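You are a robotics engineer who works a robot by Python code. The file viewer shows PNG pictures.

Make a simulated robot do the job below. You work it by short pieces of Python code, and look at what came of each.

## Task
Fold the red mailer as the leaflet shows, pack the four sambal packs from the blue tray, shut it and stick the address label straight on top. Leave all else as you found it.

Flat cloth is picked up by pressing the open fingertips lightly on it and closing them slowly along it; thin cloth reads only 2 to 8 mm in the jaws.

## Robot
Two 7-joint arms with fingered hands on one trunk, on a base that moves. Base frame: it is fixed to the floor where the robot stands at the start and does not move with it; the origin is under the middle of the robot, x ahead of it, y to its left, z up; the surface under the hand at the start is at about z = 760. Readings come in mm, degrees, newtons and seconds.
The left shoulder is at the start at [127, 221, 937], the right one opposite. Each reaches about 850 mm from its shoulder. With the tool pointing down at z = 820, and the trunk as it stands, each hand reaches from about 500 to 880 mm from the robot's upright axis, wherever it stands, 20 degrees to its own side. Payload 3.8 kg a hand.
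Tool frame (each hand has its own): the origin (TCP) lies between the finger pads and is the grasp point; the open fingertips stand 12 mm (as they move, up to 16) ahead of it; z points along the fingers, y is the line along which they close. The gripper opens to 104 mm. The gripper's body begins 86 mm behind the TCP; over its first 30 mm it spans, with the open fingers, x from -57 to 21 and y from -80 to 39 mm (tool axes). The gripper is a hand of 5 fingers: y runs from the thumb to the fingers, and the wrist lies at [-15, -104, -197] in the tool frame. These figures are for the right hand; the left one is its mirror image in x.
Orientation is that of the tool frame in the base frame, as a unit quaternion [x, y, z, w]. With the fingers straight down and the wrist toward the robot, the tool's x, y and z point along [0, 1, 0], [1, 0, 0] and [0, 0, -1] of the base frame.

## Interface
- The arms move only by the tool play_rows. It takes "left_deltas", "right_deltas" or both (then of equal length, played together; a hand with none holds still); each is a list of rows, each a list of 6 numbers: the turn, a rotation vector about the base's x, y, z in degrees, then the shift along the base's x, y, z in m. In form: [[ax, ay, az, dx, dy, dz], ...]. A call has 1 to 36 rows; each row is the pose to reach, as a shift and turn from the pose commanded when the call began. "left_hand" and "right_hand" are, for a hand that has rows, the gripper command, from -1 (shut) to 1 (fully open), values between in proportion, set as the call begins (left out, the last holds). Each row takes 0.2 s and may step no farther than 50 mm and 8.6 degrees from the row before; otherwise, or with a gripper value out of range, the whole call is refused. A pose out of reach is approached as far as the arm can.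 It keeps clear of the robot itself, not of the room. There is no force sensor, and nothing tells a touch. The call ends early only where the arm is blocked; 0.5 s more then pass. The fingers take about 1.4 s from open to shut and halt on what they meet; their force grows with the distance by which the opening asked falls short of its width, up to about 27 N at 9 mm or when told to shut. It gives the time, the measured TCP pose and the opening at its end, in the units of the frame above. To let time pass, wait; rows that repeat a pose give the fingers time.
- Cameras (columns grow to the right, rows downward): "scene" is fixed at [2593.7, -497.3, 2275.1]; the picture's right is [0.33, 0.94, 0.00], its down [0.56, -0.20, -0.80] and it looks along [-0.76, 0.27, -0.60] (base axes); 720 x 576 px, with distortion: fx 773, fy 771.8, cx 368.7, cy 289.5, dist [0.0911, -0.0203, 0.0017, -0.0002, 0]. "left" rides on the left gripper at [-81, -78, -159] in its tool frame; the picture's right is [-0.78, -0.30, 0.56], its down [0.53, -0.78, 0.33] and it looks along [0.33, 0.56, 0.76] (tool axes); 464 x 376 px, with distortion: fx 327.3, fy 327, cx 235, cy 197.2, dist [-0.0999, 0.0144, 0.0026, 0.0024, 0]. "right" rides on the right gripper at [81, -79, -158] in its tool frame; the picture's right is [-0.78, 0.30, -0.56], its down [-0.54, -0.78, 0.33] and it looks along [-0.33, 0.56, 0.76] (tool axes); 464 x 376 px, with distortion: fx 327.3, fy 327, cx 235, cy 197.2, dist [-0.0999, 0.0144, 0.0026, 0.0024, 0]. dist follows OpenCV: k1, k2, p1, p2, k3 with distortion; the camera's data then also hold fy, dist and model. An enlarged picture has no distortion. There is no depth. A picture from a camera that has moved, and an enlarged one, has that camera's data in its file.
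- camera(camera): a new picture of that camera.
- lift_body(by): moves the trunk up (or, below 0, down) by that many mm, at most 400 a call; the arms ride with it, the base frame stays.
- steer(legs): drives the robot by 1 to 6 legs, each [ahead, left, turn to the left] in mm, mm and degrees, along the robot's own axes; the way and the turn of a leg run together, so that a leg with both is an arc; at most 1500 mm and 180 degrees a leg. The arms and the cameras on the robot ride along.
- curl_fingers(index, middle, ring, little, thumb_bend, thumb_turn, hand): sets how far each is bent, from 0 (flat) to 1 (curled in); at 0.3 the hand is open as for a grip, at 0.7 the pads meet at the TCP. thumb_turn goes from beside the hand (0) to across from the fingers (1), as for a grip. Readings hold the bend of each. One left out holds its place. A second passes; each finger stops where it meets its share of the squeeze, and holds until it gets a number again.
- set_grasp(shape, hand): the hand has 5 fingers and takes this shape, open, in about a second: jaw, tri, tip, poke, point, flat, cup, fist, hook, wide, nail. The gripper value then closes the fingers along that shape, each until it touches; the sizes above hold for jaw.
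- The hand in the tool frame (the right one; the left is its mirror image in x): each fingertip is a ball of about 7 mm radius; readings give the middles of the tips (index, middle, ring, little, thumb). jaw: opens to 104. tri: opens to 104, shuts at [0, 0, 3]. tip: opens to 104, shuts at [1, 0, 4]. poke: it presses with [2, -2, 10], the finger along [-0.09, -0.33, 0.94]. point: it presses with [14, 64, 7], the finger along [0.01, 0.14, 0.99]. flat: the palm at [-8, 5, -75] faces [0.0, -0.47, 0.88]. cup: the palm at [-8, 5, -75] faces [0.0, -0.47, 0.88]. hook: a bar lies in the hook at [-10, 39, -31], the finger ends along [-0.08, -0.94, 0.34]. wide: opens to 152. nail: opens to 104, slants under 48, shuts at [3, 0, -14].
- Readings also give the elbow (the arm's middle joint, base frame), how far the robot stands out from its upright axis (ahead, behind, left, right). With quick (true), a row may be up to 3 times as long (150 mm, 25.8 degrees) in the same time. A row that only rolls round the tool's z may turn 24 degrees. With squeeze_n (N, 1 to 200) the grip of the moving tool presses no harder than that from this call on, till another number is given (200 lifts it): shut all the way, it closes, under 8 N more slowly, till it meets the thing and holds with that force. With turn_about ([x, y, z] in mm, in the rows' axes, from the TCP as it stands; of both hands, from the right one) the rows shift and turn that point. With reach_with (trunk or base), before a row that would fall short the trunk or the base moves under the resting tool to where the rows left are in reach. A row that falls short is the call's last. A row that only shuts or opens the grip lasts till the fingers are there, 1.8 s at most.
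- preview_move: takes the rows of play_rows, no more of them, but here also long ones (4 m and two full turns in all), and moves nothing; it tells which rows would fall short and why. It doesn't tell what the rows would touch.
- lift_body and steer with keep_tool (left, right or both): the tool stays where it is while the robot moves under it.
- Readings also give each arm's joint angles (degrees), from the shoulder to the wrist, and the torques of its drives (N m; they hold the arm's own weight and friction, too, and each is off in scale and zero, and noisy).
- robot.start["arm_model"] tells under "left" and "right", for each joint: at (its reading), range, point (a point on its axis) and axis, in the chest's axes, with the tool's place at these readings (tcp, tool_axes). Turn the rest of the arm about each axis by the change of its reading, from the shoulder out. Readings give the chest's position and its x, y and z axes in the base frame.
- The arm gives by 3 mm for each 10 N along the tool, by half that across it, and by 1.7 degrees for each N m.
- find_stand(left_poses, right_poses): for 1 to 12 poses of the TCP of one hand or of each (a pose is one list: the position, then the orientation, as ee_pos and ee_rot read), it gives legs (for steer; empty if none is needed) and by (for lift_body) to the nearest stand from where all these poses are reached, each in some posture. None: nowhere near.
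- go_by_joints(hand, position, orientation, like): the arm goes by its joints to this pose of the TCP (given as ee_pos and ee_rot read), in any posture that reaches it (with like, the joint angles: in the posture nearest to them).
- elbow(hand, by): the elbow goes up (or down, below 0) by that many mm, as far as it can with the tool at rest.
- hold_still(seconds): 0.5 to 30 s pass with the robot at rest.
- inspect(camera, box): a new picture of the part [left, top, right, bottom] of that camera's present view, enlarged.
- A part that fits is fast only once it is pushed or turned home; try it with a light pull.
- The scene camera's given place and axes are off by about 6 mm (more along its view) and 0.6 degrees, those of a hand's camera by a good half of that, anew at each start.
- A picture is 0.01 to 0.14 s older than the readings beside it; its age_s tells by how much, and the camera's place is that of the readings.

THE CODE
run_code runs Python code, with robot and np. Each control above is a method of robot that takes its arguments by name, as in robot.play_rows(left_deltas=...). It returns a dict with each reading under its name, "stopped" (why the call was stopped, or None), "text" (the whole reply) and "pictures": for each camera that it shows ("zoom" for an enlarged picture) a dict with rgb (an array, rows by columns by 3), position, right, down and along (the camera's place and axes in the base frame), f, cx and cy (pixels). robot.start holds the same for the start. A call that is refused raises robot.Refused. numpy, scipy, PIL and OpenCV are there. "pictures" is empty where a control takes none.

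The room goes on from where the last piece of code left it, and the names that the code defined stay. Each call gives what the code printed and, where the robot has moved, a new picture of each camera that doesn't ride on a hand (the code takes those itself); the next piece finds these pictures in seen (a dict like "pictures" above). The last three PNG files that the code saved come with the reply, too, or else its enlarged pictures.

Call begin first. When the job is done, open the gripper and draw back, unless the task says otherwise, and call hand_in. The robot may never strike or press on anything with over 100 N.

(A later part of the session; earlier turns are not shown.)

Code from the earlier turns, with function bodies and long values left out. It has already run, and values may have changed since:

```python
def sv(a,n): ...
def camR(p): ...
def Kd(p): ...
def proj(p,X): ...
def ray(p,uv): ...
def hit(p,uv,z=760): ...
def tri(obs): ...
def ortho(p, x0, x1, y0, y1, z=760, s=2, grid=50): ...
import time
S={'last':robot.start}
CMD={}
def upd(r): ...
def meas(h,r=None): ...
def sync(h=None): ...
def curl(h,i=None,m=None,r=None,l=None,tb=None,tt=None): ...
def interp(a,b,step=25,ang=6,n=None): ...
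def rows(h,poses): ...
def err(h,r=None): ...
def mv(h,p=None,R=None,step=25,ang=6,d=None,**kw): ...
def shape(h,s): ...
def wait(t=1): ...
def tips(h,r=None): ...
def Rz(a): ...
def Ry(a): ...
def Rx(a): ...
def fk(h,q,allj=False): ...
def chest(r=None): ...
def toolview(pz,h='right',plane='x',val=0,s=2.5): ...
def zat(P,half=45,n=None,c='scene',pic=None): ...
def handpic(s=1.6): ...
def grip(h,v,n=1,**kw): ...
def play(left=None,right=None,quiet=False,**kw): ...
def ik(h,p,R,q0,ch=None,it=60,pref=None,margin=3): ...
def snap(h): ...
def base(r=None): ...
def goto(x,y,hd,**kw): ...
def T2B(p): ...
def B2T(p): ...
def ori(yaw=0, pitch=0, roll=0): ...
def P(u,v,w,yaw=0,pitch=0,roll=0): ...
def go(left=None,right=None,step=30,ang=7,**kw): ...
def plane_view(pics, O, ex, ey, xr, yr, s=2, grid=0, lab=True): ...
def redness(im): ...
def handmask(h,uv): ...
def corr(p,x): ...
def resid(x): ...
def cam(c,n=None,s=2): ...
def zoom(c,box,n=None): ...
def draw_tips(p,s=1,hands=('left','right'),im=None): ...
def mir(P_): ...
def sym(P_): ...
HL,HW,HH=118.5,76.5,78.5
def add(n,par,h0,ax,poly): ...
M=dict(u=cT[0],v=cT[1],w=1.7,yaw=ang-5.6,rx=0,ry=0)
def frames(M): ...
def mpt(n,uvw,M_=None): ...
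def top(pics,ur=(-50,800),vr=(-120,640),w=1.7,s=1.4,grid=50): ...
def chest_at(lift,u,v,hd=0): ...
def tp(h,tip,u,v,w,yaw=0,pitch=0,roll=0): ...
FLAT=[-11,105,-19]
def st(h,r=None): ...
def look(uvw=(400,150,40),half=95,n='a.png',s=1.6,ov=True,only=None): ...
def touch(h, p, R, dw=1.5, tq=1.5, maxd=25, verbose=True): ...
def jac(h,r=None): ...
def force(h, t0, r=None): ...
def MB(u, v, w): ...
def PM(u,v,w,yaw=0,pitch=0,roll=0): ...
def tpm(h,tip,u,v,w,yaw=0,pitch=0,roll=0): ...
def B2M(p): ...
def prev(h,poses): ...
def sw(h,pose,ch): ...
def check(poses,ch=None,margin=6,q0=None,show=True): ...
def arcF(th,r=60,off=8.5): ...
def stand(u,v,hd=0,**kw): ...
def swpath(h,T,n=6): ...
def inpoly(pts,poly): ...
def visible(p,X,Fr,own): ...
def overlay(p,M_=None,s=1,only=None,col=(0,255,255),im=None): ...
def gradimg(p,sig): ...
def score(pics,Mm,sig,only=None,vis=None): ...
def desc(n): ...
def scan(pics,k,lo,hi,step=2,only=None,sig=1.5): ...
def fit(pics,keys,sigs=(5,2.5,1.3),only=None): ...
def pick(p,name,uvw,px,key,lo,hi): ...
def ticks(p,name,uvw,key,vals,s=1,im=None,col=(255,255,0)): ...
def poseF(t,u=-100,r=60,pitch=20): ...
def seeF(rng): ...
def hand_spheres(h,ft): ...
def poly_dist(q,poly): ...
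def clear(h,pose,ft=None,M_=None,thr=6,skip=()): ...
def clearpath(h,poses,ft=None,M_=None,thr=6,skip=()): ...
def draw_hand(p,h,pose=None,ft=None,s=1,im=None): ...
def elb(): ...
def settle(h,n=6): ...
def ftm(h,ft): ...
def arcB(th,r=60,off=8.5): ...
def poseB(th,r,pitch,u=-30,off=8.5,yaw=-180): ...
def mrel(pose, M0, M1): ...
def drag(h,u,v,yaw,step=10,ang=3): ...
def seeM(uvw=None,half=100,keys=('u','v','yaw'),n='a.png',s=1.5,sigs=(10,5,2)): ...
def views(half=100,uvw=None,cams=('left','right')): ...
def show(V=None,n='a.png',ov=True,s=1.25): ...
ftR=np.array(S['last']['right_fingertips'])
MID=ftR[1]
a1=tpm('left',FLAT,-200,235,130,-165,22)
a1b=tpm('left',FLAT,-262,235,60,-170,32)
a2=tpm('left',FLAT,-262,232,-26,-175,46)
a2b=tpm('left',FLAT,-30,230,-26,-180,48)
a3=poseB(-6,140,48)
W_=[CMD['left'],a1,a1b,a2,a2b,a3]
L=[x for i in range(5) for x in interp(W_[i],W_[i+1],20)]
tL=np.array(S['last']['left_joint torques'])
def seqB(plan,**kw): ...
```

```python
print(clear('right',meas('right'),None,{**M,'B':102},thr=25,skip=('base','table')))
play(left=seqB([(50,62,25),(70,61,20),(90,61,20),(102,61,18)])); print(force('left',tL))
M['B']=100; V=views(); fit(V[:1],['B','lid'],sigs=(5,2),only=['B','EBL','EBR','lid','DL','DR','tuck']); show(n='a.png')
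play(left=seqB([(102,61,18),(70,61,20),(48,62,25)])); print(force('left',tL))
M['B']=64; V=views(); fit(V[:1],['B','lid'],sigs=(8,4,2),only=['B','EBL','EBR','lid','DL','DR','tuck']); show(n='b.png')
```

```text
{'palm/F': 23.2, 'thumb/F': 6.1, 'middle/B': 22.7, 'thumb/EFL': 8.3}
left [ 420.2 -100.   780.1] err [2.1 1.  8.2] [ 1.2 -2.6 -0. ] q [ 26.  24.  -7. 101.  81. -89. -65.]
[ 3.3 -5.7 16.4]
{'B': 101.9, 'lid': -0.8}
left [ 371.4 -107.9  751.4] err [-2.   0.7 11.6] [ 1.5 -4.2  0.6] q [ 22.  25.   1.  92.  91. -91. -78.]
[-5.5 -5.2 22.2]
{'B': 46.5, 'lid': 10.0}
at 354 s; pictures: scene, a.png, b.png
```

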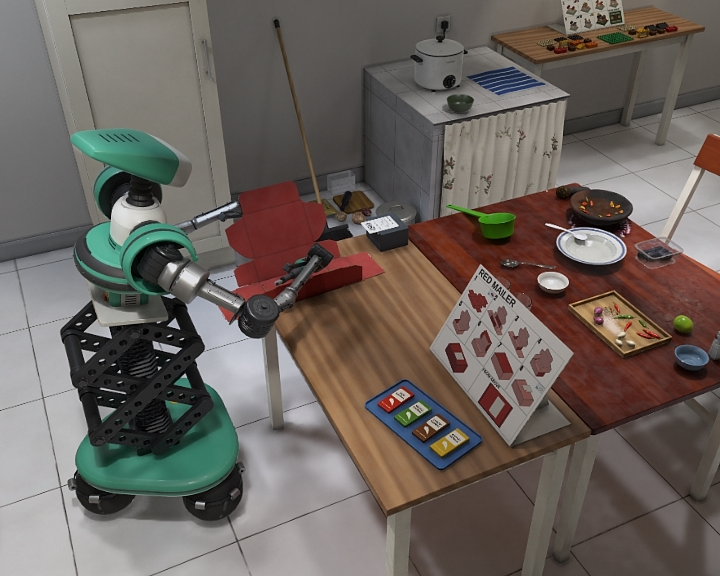

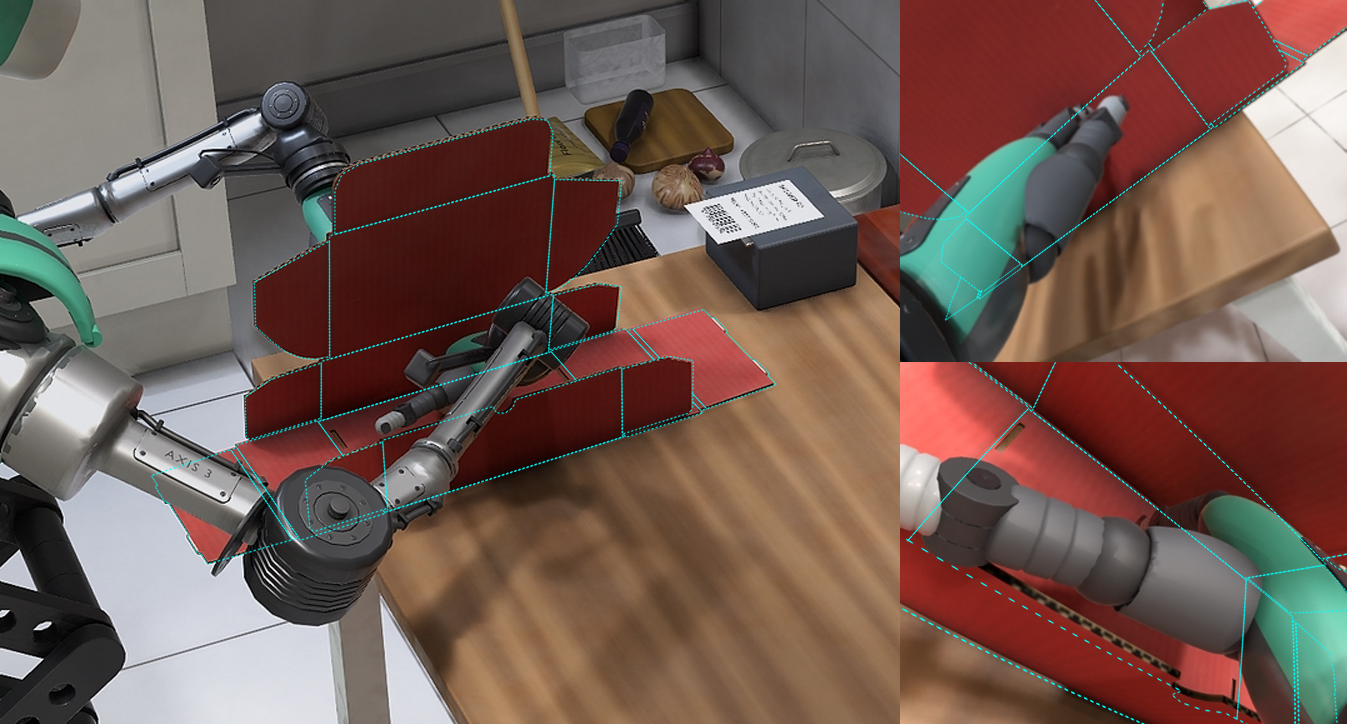

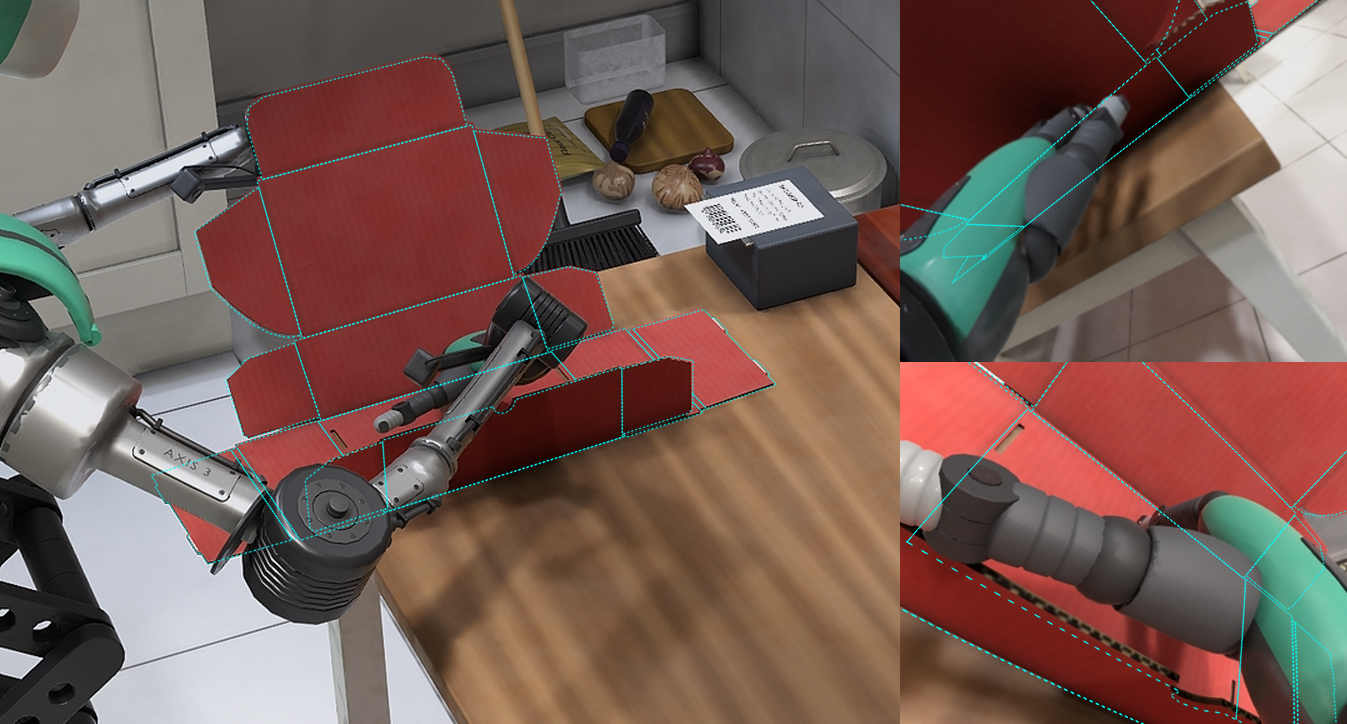

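```python
r=wait(.5); st('left'); print(r['left_fingertips'],r['left_bend'],force('left',tL))
def inpanel(n,X):
    R,t=frames(M)[n]; return (np.array(X)-t)@R
V=views(); 
M['B']=50;M['lid']=4; fit(V[:1],['B','lid'],sigs=(2.5,1.3),only=['B','EBL','EBR','lid','DL','DR','tuck'])
print(B2M(tips('left'))); print(inpanel('B',tips('left')))
uv=proj(V[1],tips('left')[1]); print(uv)
zoom('left',[uv[0]-50,uv[1]-45,uv[0]+70,uv[1]+50],'a.png'); zat(mpt('B',(-30,154,0)),25,'b.png');
```

```text
left cmd [-14.9  93.4 -20.2] err [-2.   0.8 11.4] [ 0.9 -4.4  0.4] tipw [59.7 61.4 60.7 59.9 59.8] tq [ 3.4  4.3 -2.9  4.  -3.3 -0.3 -0.1]
[[-11.6, 95.8, -24.8], [10.3, 106.3, -20.6], [33.3, 97.5, -24.4], [54.5, 76.0, -35.4], [-40.2, 57.4, -46.9]] [0.0, 0.0, 0.0, 0.0, 0.32, 0.0] [-4.8 -5.3 21.3]
{'B': 57.0, 'lid': -3.0}
[[-51.9 142.   59.7]
 [-29.9 130.9  61.4]
 [ -7.  140.6  60.7]
 [ 14.1 164.9  59.9]
 [-80.8 186.1  59.8]]
[[-51.9 160.8 -23.3]
 [-29.9 156.3 -13.1]
 [ -7.  160.9 -21.6]
 [ 14.1 173.5 -42.4]
 [-80.8 184.9 -60.2]]
[172.  132.6]
at 355 s; pictures: scene, a.png, b.png
```

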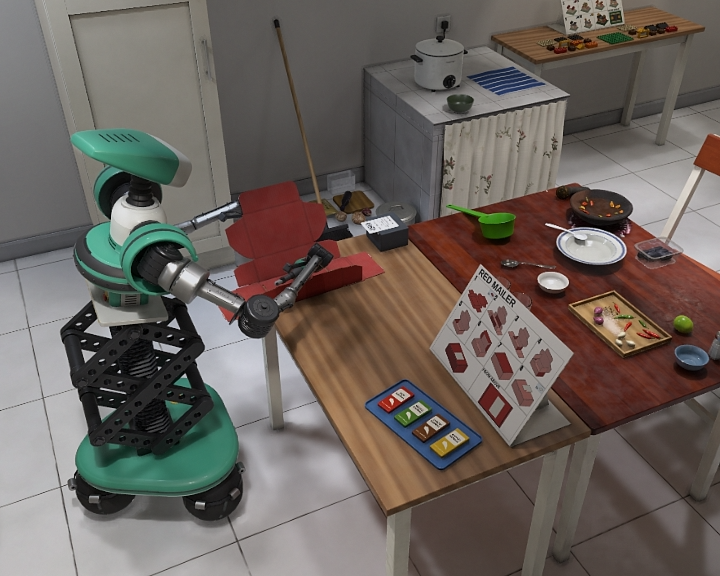

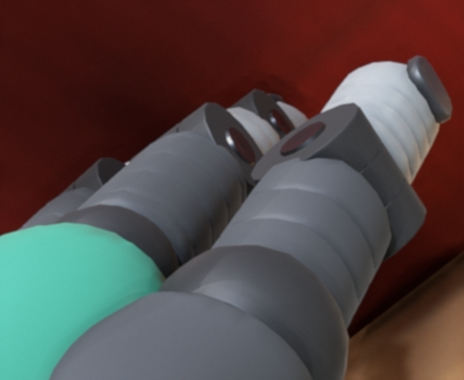

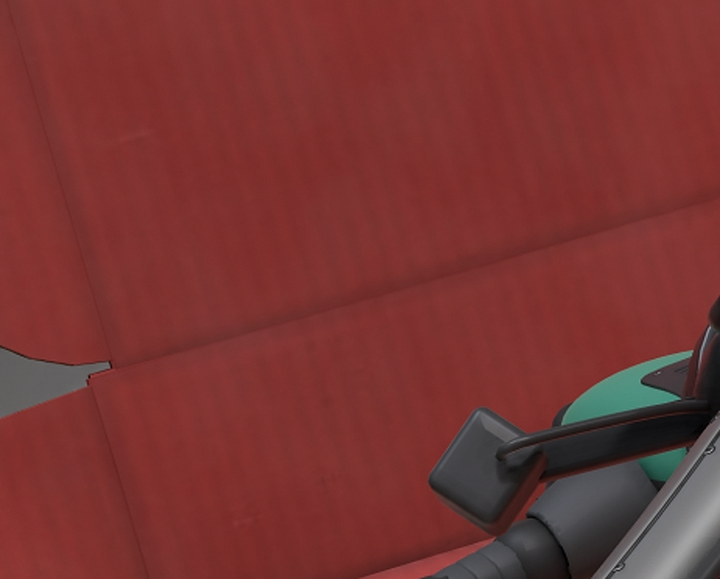

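```python
go(left=tpm('left',FLAT,-30,131,61,-180,25),step=4,quiet=True); st('left'); print(force('left',tL))
go(left=tpm('left',FLAT,-30,134,67,-180,25),step=3,quiet=True); st('left'); print(force('left',tL))
go(left=tpm('left',FLAT,-30,150,66,-180,25),step=4,quiet=True); st('left'); print(force('left',tL))
go(left=tpm('left',FLAT,-30,165,50,-180,25),step=6,quiet=True); st('left'); print(force('left',tL))
M['B']=64;M['lid']=0; V=views(); fit(V[:1],['B','lid'],sigs=(6,3,1.5),only=['B','EBL','EBR','lid','DL','DR','tuck']); show()
```

```text
left cmd [-21.6  93.   -0.6] err [ 0.1  0.1 -0.2] [ 0.  -0.   0.2] tipw [61.2 56.6 62.3 63.5 65.9] tq [9.1 6.8 2.4 8.1 1.4 0.2 0. ]
[-0.8 -2.8 -1.2]
left cmd [-24.6  92.8   5.4] err [-0.1 -0.3 -0.5] [ 0.  -0.   0.2] tipw [66.9 62.3 68.  69.2 71.6] tq [ 8.1  5.9  2.5  8.2  1.4  0.2 -0.1]
[-2.1 -2.8 -0.2]
left cmd [-40.5  91.9   4.4] err [ 0.3  0.8 -0.3] [ 0.  -0.   0.2] tipw [66.1 61.5 67.2 68.4 70.8] tq [ 8.1  7.6  2.9  7.9  1.4  0.1 -0. ]
[ 0.2 -2.1 -1.3]
left cmd [-55.5  91.  -11.6] err [0.7 0.1 0.1] [0.  0.  0.3] tipw [50.4 45.8 51.5 52.7 55.2] tq [ 8.3  8.   2.7  7.9  1.4  0.  -0.1]
[ 0.9 -2.  -1.3]
{'B': 49.5, 'lid': 7.6}
at 361 s; pictures: scene, a.png
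```

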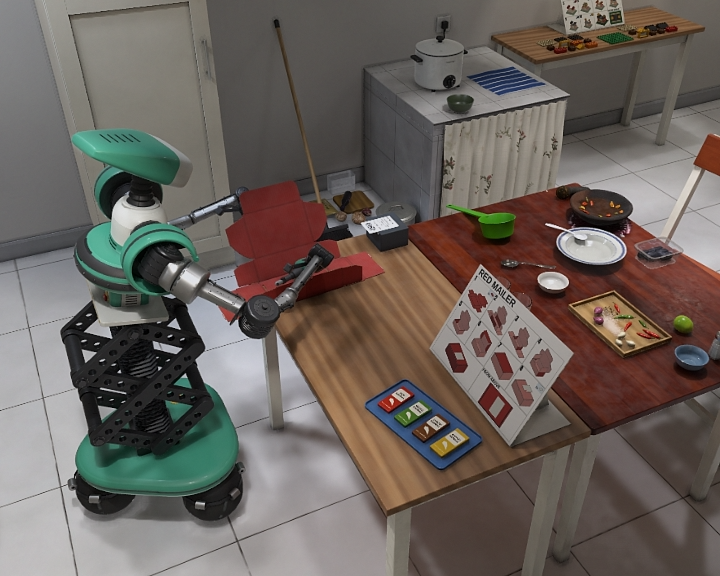

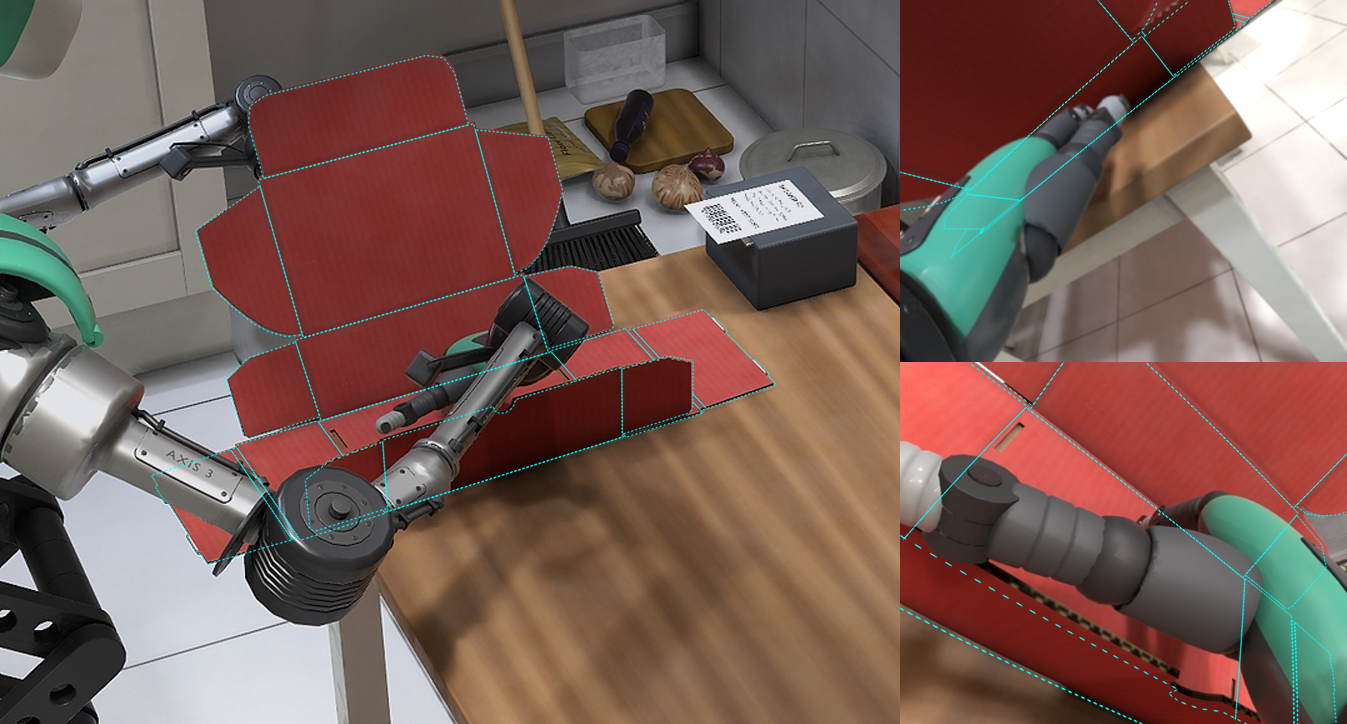

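```python
M['B']=55; M['lid']=2
go(right=tpm('right',MID,5,30,13,0,2),step=4,quiet=True); go(right=tpm('right',MID,5,-12,13,0,4),step=10,quiet=True)
print(clear('right',meas('right'),None,{**M,'B':138},thr=15,skip=('base','table')))
tRh=touch('right',*tpm('right',MID,5,-12,13,0,4),dw=2,tq=13); st('right')
go(left=tpm('left',FLAT,-30,150,35,-180,22),step=8,quiet=True)
tL=np.array(S['last']['left_joint torques'])
play(left=seqB([(48,60,22),(70,59,20),(90,59,20),(105,59,17)])); print(force('left',tL),force('right',tRh))
M['B']=103; V=views(); fit(V[:1],['B','lid'],sigs=(5,2),only=['B','EBL','EBR','lid','DL','DR','tuck']); show(n='a.png')
play(left=seqB([(105,59,17),(125,59,12)])); print(force('left',tL),force('right',tRh))
M['B']=120; V=views(); fit(V[:1],['B','lid'],sigs=(5,2),only=['B','EBL','EBR','lid','DL','DR','tuck']); show(n='b.png')
```

```text
{'palm/F': 11.7, 'palm/lid': -1.0, 'little/lid': 1.8, 'ring/lid': -0.7, 'flange/lid': 11.2, 'middle/lid': -2.0, 'index/lid': -0.7, 'wrist/tuck': 2.4, 'palm/tuck': 14.3, 'camera/tuck': 2.3, 'flange/tuck': -12.9}
[(np.float64(10.9), np.float64(-0.5), np.float64(0.2)), (np.float64(8.9), np.float64(0.6), np.float64(2.3)), (np.float64(6.9), np.float64(2.1), np.float64(6.5)), (np.float64(4.9), np.float64(4.1), np.float64(8.7)), (np.float64(2.9), np.float64(5.6), np.float64(11.4)), (np.float64(0.9), np.float64(7.1), np.float64(13.5))]
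right cmd [265.2 144.7   0.9] err [-2.6  1.9  7.8] [0.5 1.1 0.1] tipw [11.2 11.2 14.9 34.4 92.9] tq [ 7.5  0.7  2.9  1.3 -0.6 -0.2 -0. ]
left [420.1 -99.4 770.6] err [ 0.2  1.2 -0.7] [ 0.3 -0.1  0.1] q [ 27.  25.  -9. 101.  79. -89. -64.]
[-5.4 -1.3  1.8] [ 1.5  0.4 12.9]
{'B': 105.4, 'lid': 2.0}
left [434.5 -98.  774.8] err [-1.1 -0.   1. ] [ 0.4 -0.6  0.4] q [ 30.  24. -13. 103.  74. -89. -58.]
[-5.4 -1.5  2.9] [ 1.7  0.4 13.2]
{'B': 124.7, 'lid': 0.1}
at 373 s; pictures: scene, a.png, b.png
```

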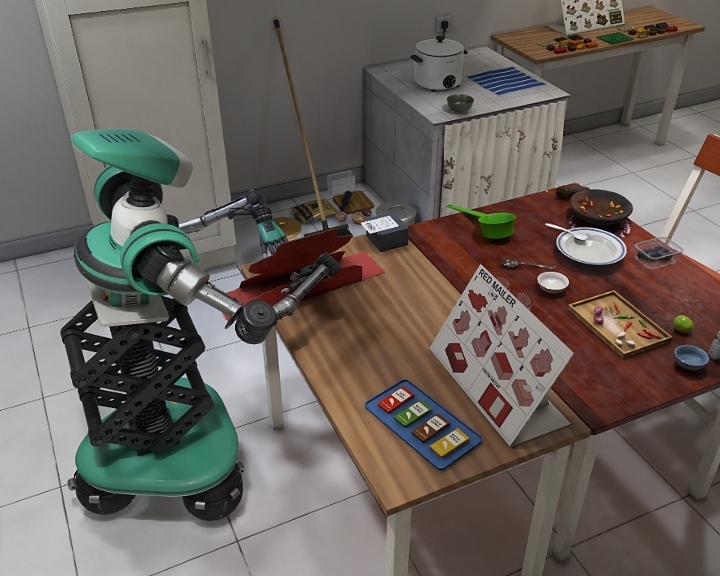

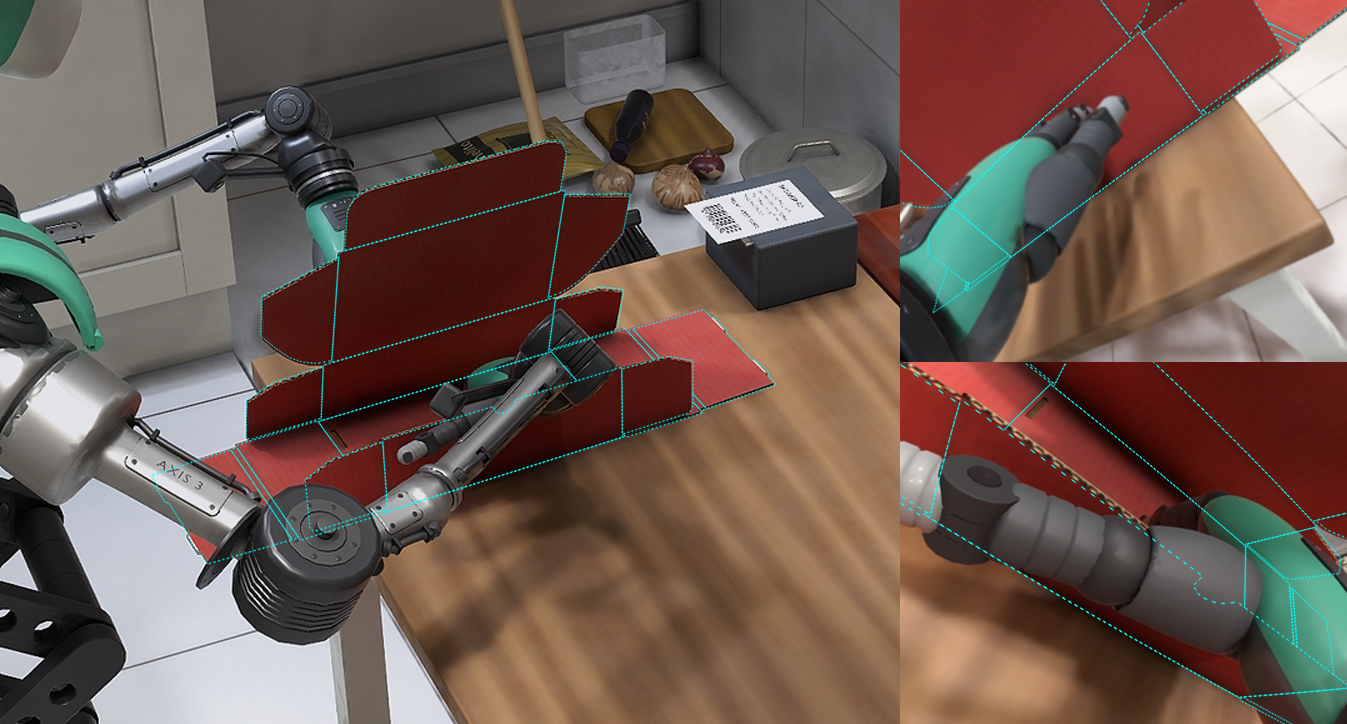

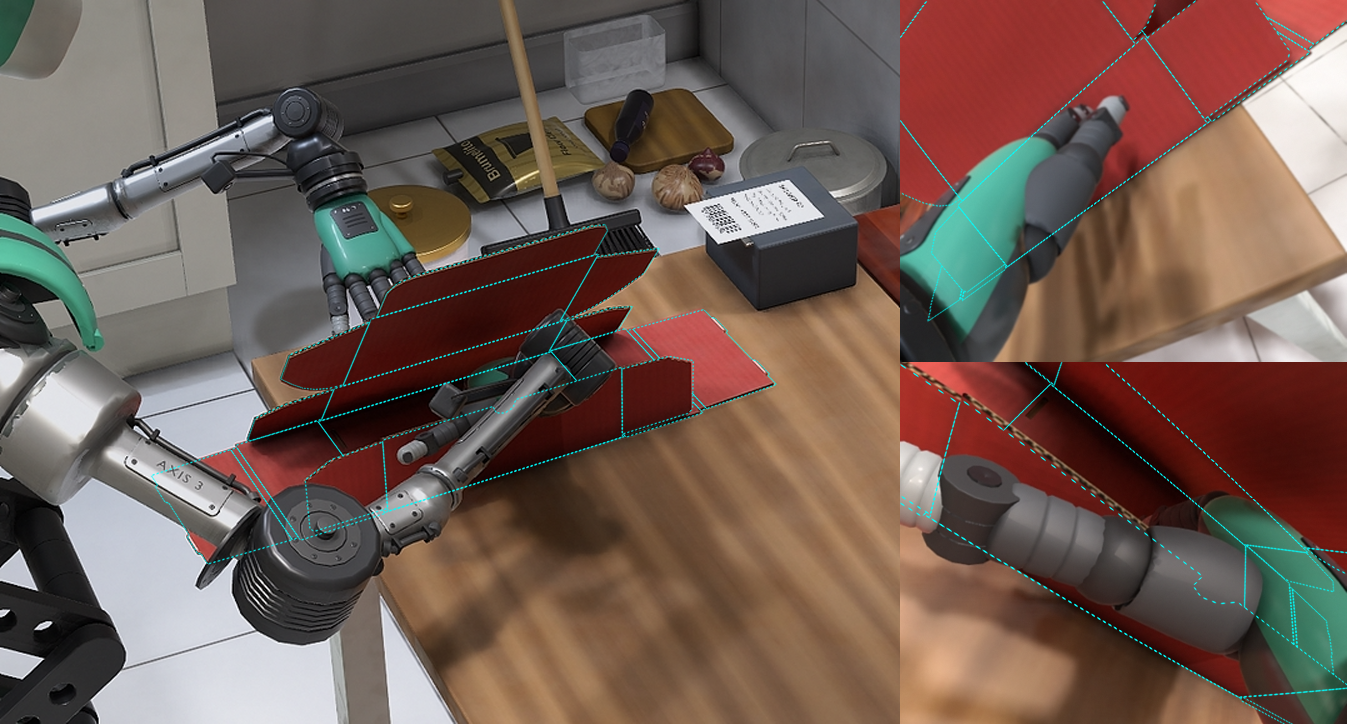

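```python
play(left=seqB([(125,59,12),(140,58,8)])); print(force('left',tL),force('right',tRh))
M['B']=135; V=views(); fit(V[:1],['B','lid'],sigs=(5,2),only=['B','EBL','EBR','lid','DL','DR','tuck']); show(n='a.png')
play(left=seqB([(140,58,8),(110,59,17),(62,60,22)])); wait(.5)
M['B']=86; M['lid']=0; V=views(); fit(V[:1],['B','lid'],sigs=(8,4,2),only=['B','EBL','EBR','lid','DL','DR','tuck']); show(n='b.png')
```

```text
left [442.  -96.7 772.4] err [-3.  -0.3  1. ] [ 0.5 -1.2  0.3] q [ 31.  24. -16. 104.  71. -90. -56.]
[-8.  -2.   5.3] [ 1.9  0.5 13. ]
{'B': 137.4, 'lid': -1.1}
left [ 381.6 -107.6  751.6] err [-0.7 -0.5 -1.4] [ 0.2 -0.1  0.3] q [ 23.  26.  -3.  96.  85. -90. -72.]
{'B': 96.5, 'lid': -1.6}
at 380 s; pictures: scene, a.png, b.png
```

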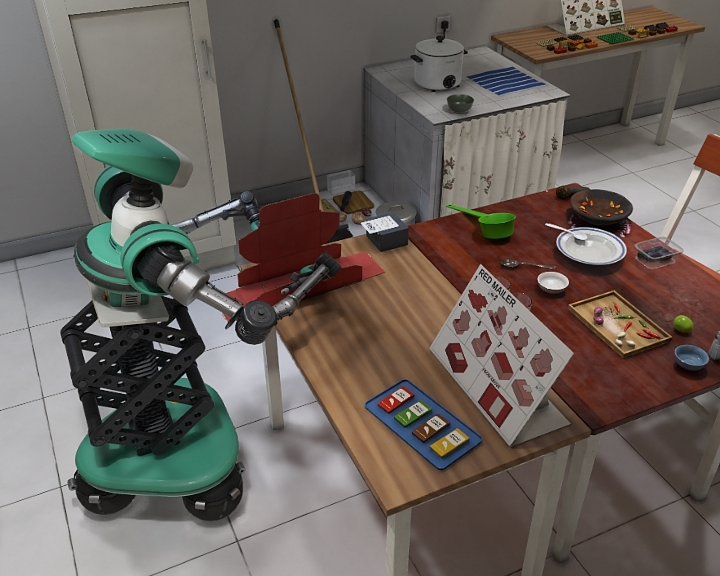

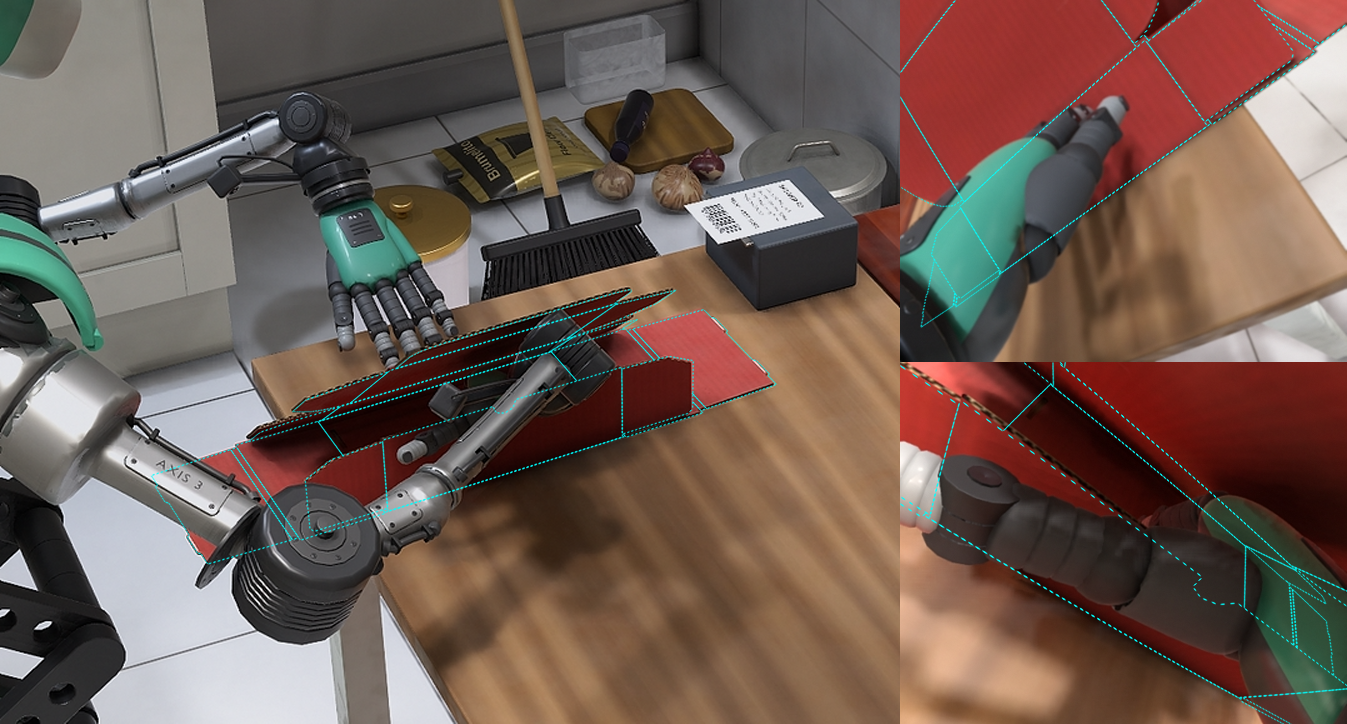

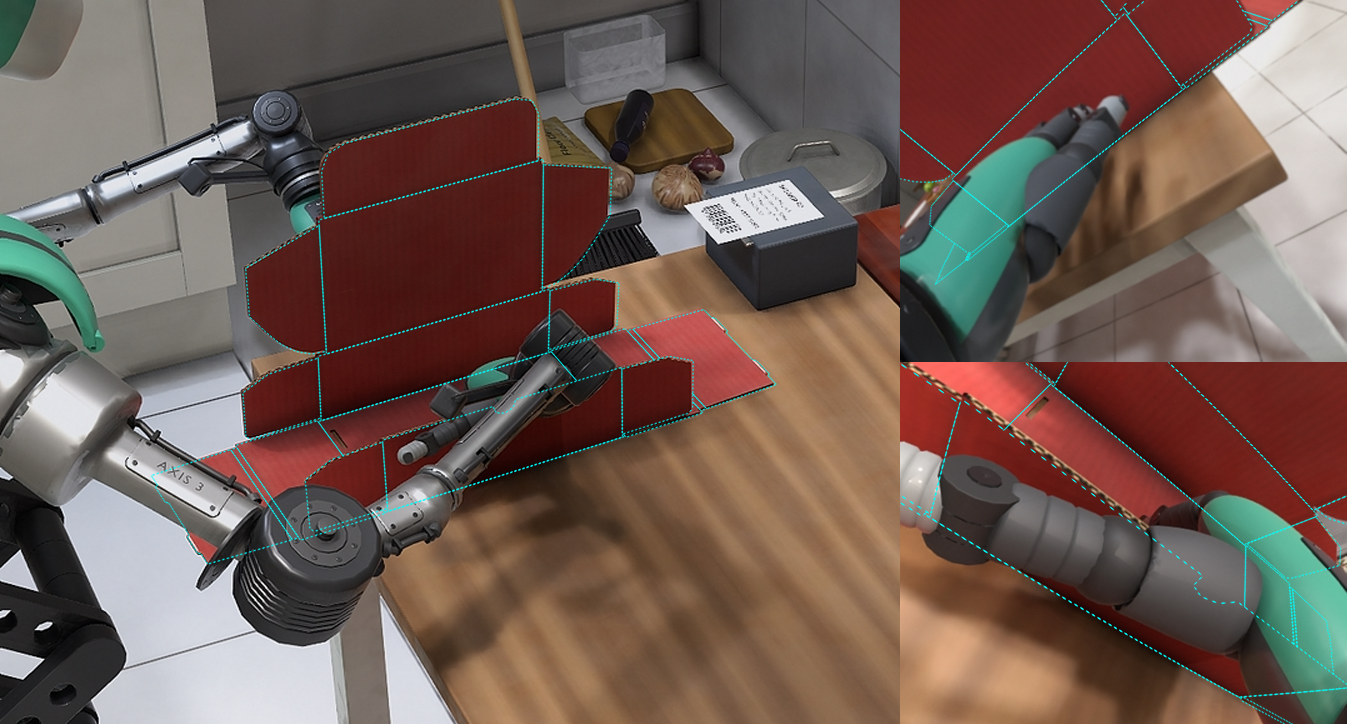

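```python
w1=tpm('left',FLAT,-60,210,110,-170,15); w2=tpm('left',FLAT,-60,300,200,-150,5)
print(swpath('left',w1),round(sw('left',w2,chest())),clearpath('left',interp(CMD['left'],w1,10)+interp(w1,w2,10)))
go(left=w1,quiet=True); go(left=w2)
go(right=tpm('right',MID,5,-20,30,0,4),step=8,quiet=True); go(right=PM(-32,-HW-10,150,0,0),quiet=True)
shape('right','jaw'); grip('right',0.3,2); settle('right')
V=views(); fit(V,['u','v','yaw','F','B'],sigs=(3,1.5)); show()
```

```text
[460, 445, 432, 419, 408, 397, 388] 339 {}
left [ 217.3 -215.4  932.3] err [0.1 1.1 0.4] [ 0.1 -0.1  0.1] q [  4.  50.  38. 125.  95. -98. -34.]
right [0.44, 0.44, 0.44, 0.44, 0.44, 0.99] [[6.1, 40.5, 4.4], [-11.6, 40.7, 4.4], [-27.6, 42.2, -0.2], [-43.3, 43.4, -11.9], [-0.4, -41.6, 3.0]]
{'u': 193.2, 'v': 147.0, 'yaw': 93.3, 'F': 90.3, 'B': 96.4}
at 388 s; pictures: scene, a.png
```

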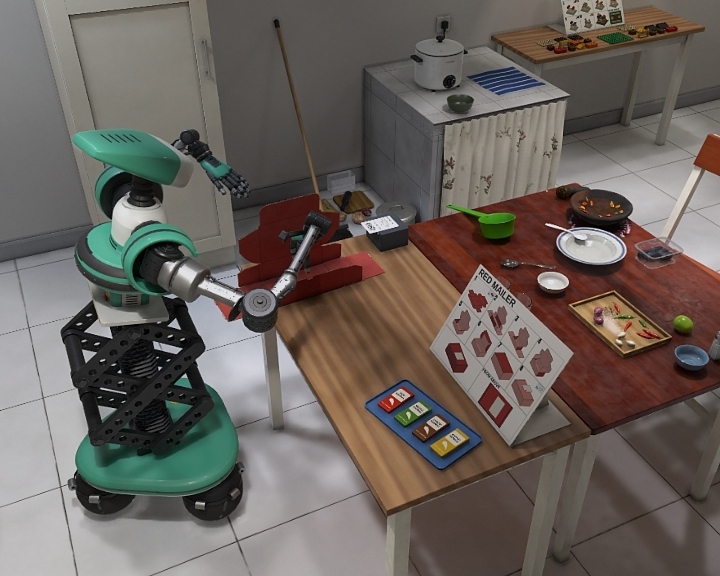

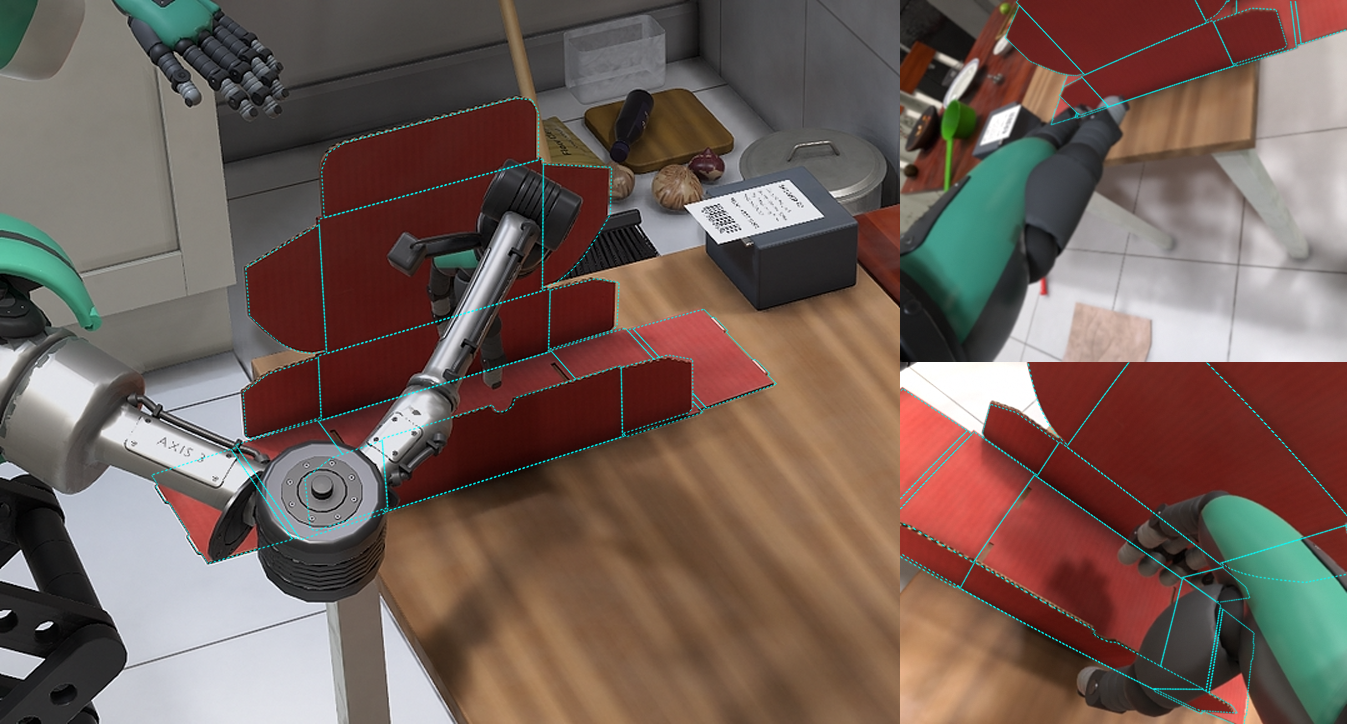

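```python
def pinchF(h,u=-30,w=42,yaw=0,pitch=0):
    pg=PM(u,-HW+3,w,yaw,pitch); up=(pg[0]+[0,0,95],pg[1]); print(clearpath(h,interp(CMD[h],up,15)+interp(up,pg,10),thr=8))
    go(**{h:up},quiet=True); go(**{h:pg},step=15,quiet=True)
    grip(h,-1,1,squeeze_n=200); r=wait(.8); print(r[h+'_fingertips']); mv(h,d=[0,0,1.5],quiet=True)
pinchF('right')
drag('right',235,140,65); V=views(); fit(V,['u','v','yaw'],sigs=(6,3,1.5))
drag('right',250,130,35); V=views(); fit(V,['u','v','yaw'],sigs=(6,3,1.5)); show(); elb()
```

```text
{}
[[7.1, 2.7, 4.4], [-9.3, 1.7, 4.2], [-28.2, 1.0, 0.1], [-42.3, -0.9, -12.5], [1.1, -9.0, 2.9]]
right [675.1 -86.2 804.6] err [-1.6  0.1  1.1] [-0.1  0.2  0.2] q [ 60.  64. -58. 119.  82. -57. -18.]
{'u': 238.5, 'v': 145.2, 'yaw': 59.5}
right [ 659.7 -117.2  803.2] err [-1.1  1.5 -0.3] [-0.  -0.   0.1] q [ 55.  65. -58. 134.  54. -60.  25.]
{'u': 248.1, 'v': 129.5, 'yaw': 35.4}
elbows [-307.  -305.   149.9] [ 627.3 -194.2  228.1]
at 399 s; pictures: scene, a.png
```

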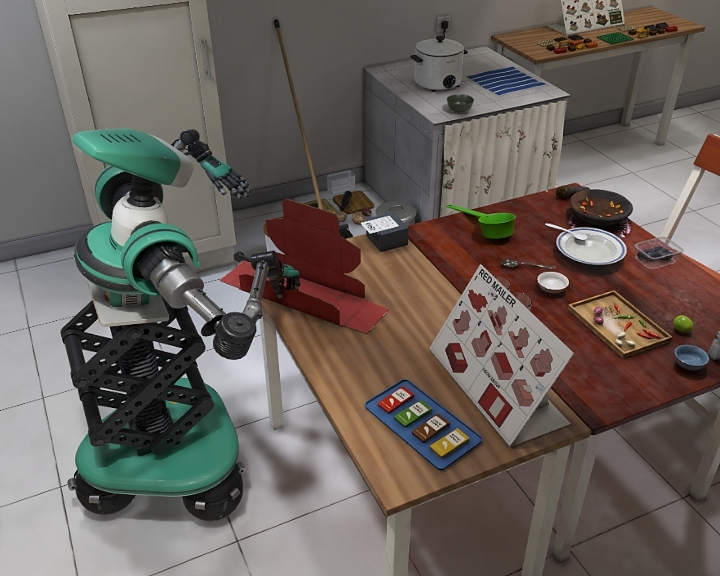

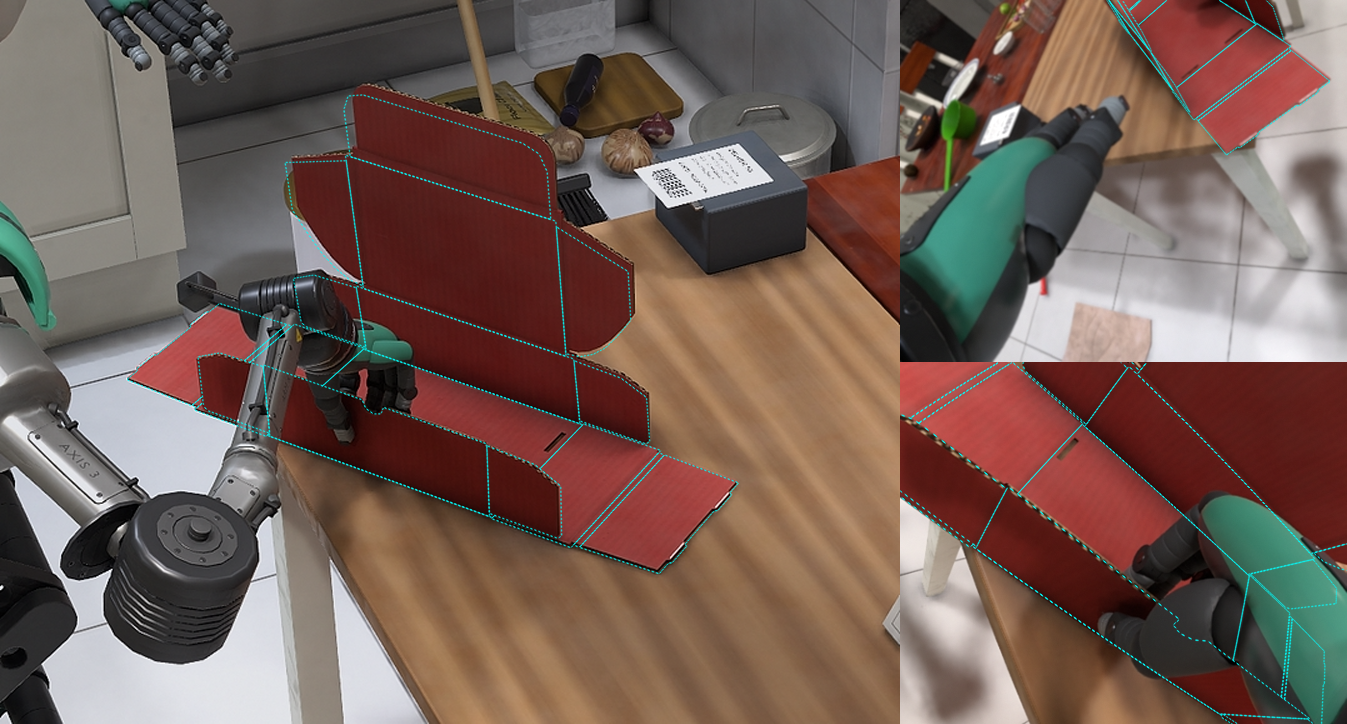

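```python
go(left=P(-170,-20,190,-45,5),quiet=True)
stand(230,-420,0,keep_tool='right')
drag('right',245,118,15); drag('right',243,112,0); elb()
V=views(); M['B']=94; fit(V,['u','v','yaw','B'],sigs=(6,3,1.5)); show()
```

```text
base None [671.6, -588.8, 96.2] [528.0, 359.0, 518.0, 478.0]
stand [ 227.9 -417.1] -0.20000000000000284
right [ 629.2 -134.6  803.9] err [ 0.9 -0.1 -1.7] [0.1 0.  0.2] q [ 61.  35. -66. 124.  30. -84.  54.]
right [ 607.8 -138.2  803.7] err [ 1.3 -0.4 -1.9] [ 0.1  0.2 -0. ] q [ 60.  25. -68. 120.  21. -97.  68.]
elbows [-218.6 -363.8  140.2] [ 547.6 -133.6  150.3]
{'u': 240.7, 'v': 112.0, 'yaw': 0.7, 'B': 92.5}
at 406 s; pictures: scene, a.png
```

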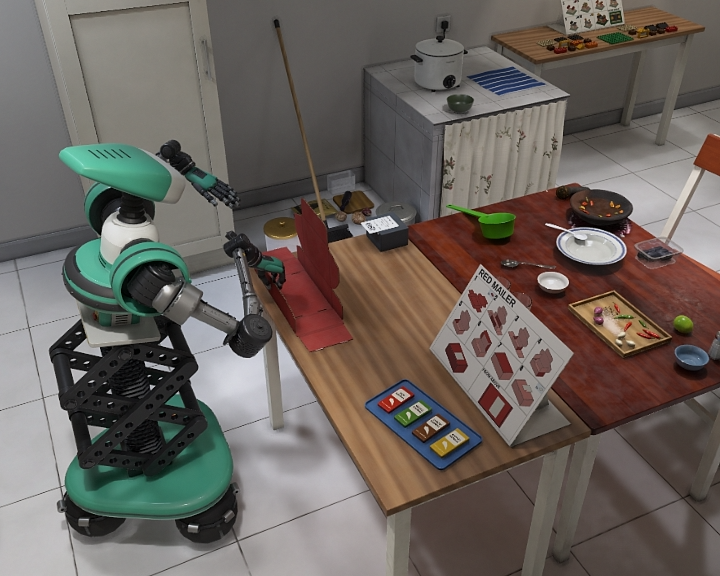

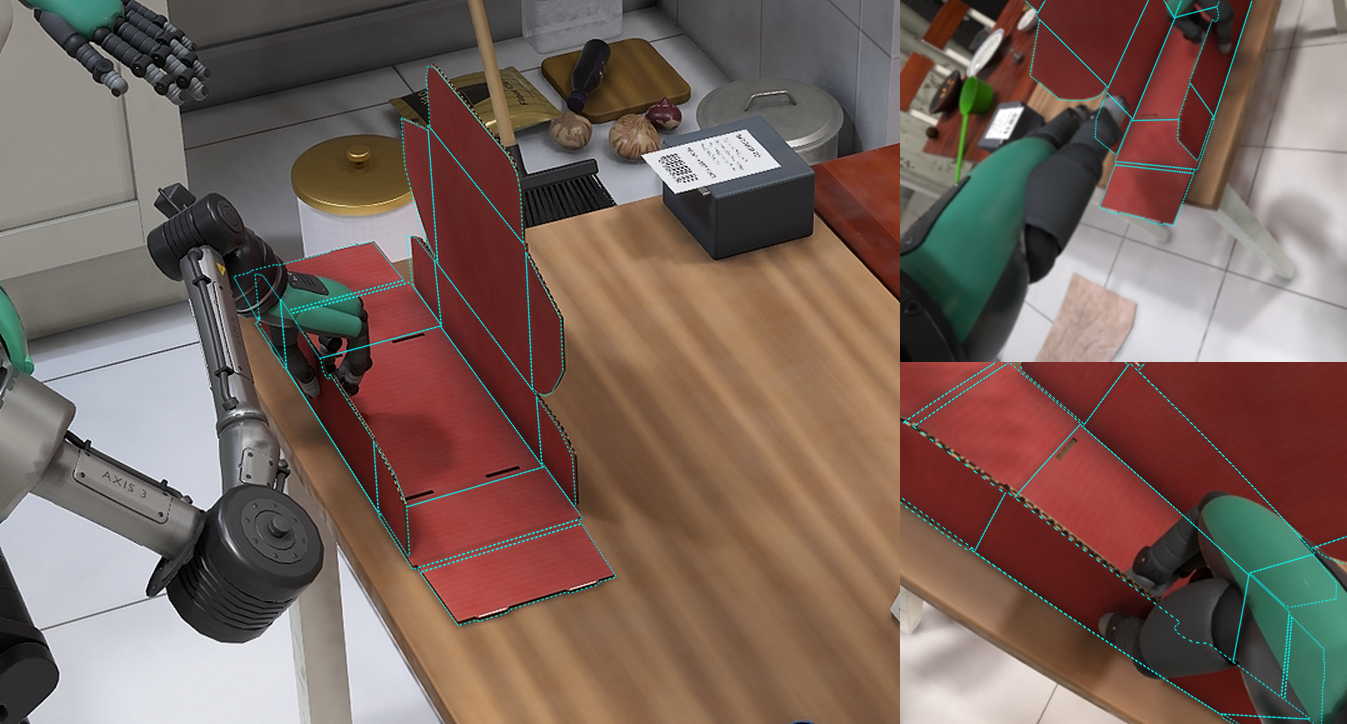

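```python
mv('right',d=[0,0,-1.5],quiet=True); grip('right',0.3,1); wait(.5); mv('right',d=[0,0,105],quiet=True)
shape('left','point'); settle('left'); FT_POINT=ftm('left',S['last']['left_fingertips'])
curl('left',i=0.0); settle('left'); FT_LONG=ftm('left',S['last']['left_fingertips'])
def ear_tip(name,th,r=52,hgt=45,off=8.5,M_=None):
    s=1 if name[-1]=='R' else -1; fv=(HW+hgt)*(1 if name[1]=='B' else -1)
    return mpt(name,(s*(115.5+r),fv,-off),{**(M_ or M),name:th})
def pose_at(h,tip,X,yaw,pitch,roll=0):
    R=ori(yaw+M['yaw'],pitch,roll); return (X-R.apply(ftm(h,tip)),R)
def ear_eval(h,name,ft,y0,y1,pitch,roll,ths=(0,30,60,90,115,138),r=52,hgt=45):
    worst=(99,'')
    for th in ths:
        ps_=pose_at(h,ft[0],ear_tip(name,th,r,hgt),y0+(y1-y0)*th/138,pitch,roll)
        c=clear(h,ps_,ftm(h,ft),{**M,name:th},thr=25)
        k='index/'+name
        if k in c: c[k]=c[k]*5+25 if c[k]<-.5 else 25
        if c and min(c.values())<worst[0]: worst=(min(c.values()),th,min(c,key=c.get))
    return worst
t_=time.time()
for name,Y0,Y1 in(('EFL',(-20,-45,-70),(-70,-90,-110)),('EBL',(-90,-105,-120),(-45,-60,-75))):
    res=[]
    for y0 in Y0:
        for y1 in Y1:
            for pitch in(0,12):
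                for roll in (0,-25,25):
                    res.append((ear_eval('left',name,FT_LONG,y0,y1,pitch,roll),y0,y1,pitch,roll))
    res.sort(key=lambda x:-x[0][0]); print(name,*res[:7],sep='\n  ')
print(time.time()-t_)
```

```text
left [0.29, 1.0, 1.0, 1.0, 0.98, 0.87] [[-13.9, 61.8, 0.0], [9.4, -7.0, -56.9], [25.0, -10.2, -63.0], [36.7, -10.0, -66.9], [-17.7, 30.9, -27.0]]
left [0.0, 1.0, 1.0, 1.0, 0.98, 0.87] [[-11.5, 97.1, -24.2], [9.4, -7.0, -56.9], [25.0, -10.2, -63.0], [36.7, -10.0, -66.9], [-17.7, 30.9, -27.0]]
EFL
  ((25, 0, 'index/EFL'), -20, -90, 0, 0)
  ((25, 0, 'index/EFL'), -20, -110, 0, 25)
  ((25, 0, 'index/EFL'), -45, -90, 0, 0)
  ((25, 0, 'index/EFL'), -45, -110, 0, 25)
  ((25, 0, 'index/EFL'), -70, -90, 0, 0)
  ((25, 0, 'index/EFL'), -70, -110, 0, 25)
  ((23.1, 90, 'thumb/PL'), -20, -90, 12, 0)
EBL
  ((25, 0, 'index/EBL'), -90, -45, 0, -25)
  ((25, 0, 'index/EBL'), -90, -60, 0, -25)
  ((25, 0, 'index/EBL'), -105, -45, 0, -25)
  ((25, 0, 'index/EBL'), -105, -60, 0, -25)
  ((25, 0, 'index/EBL'), -120, -45, 0, -25)
  ((25, 0, 'index/EBL'), -120, -60, 0, -25)
  ((23.9, 138, 'thumb/EFL'), -105, -60, 0, 25)
3.9816126823425293
at 416 s; pictures: scene
```

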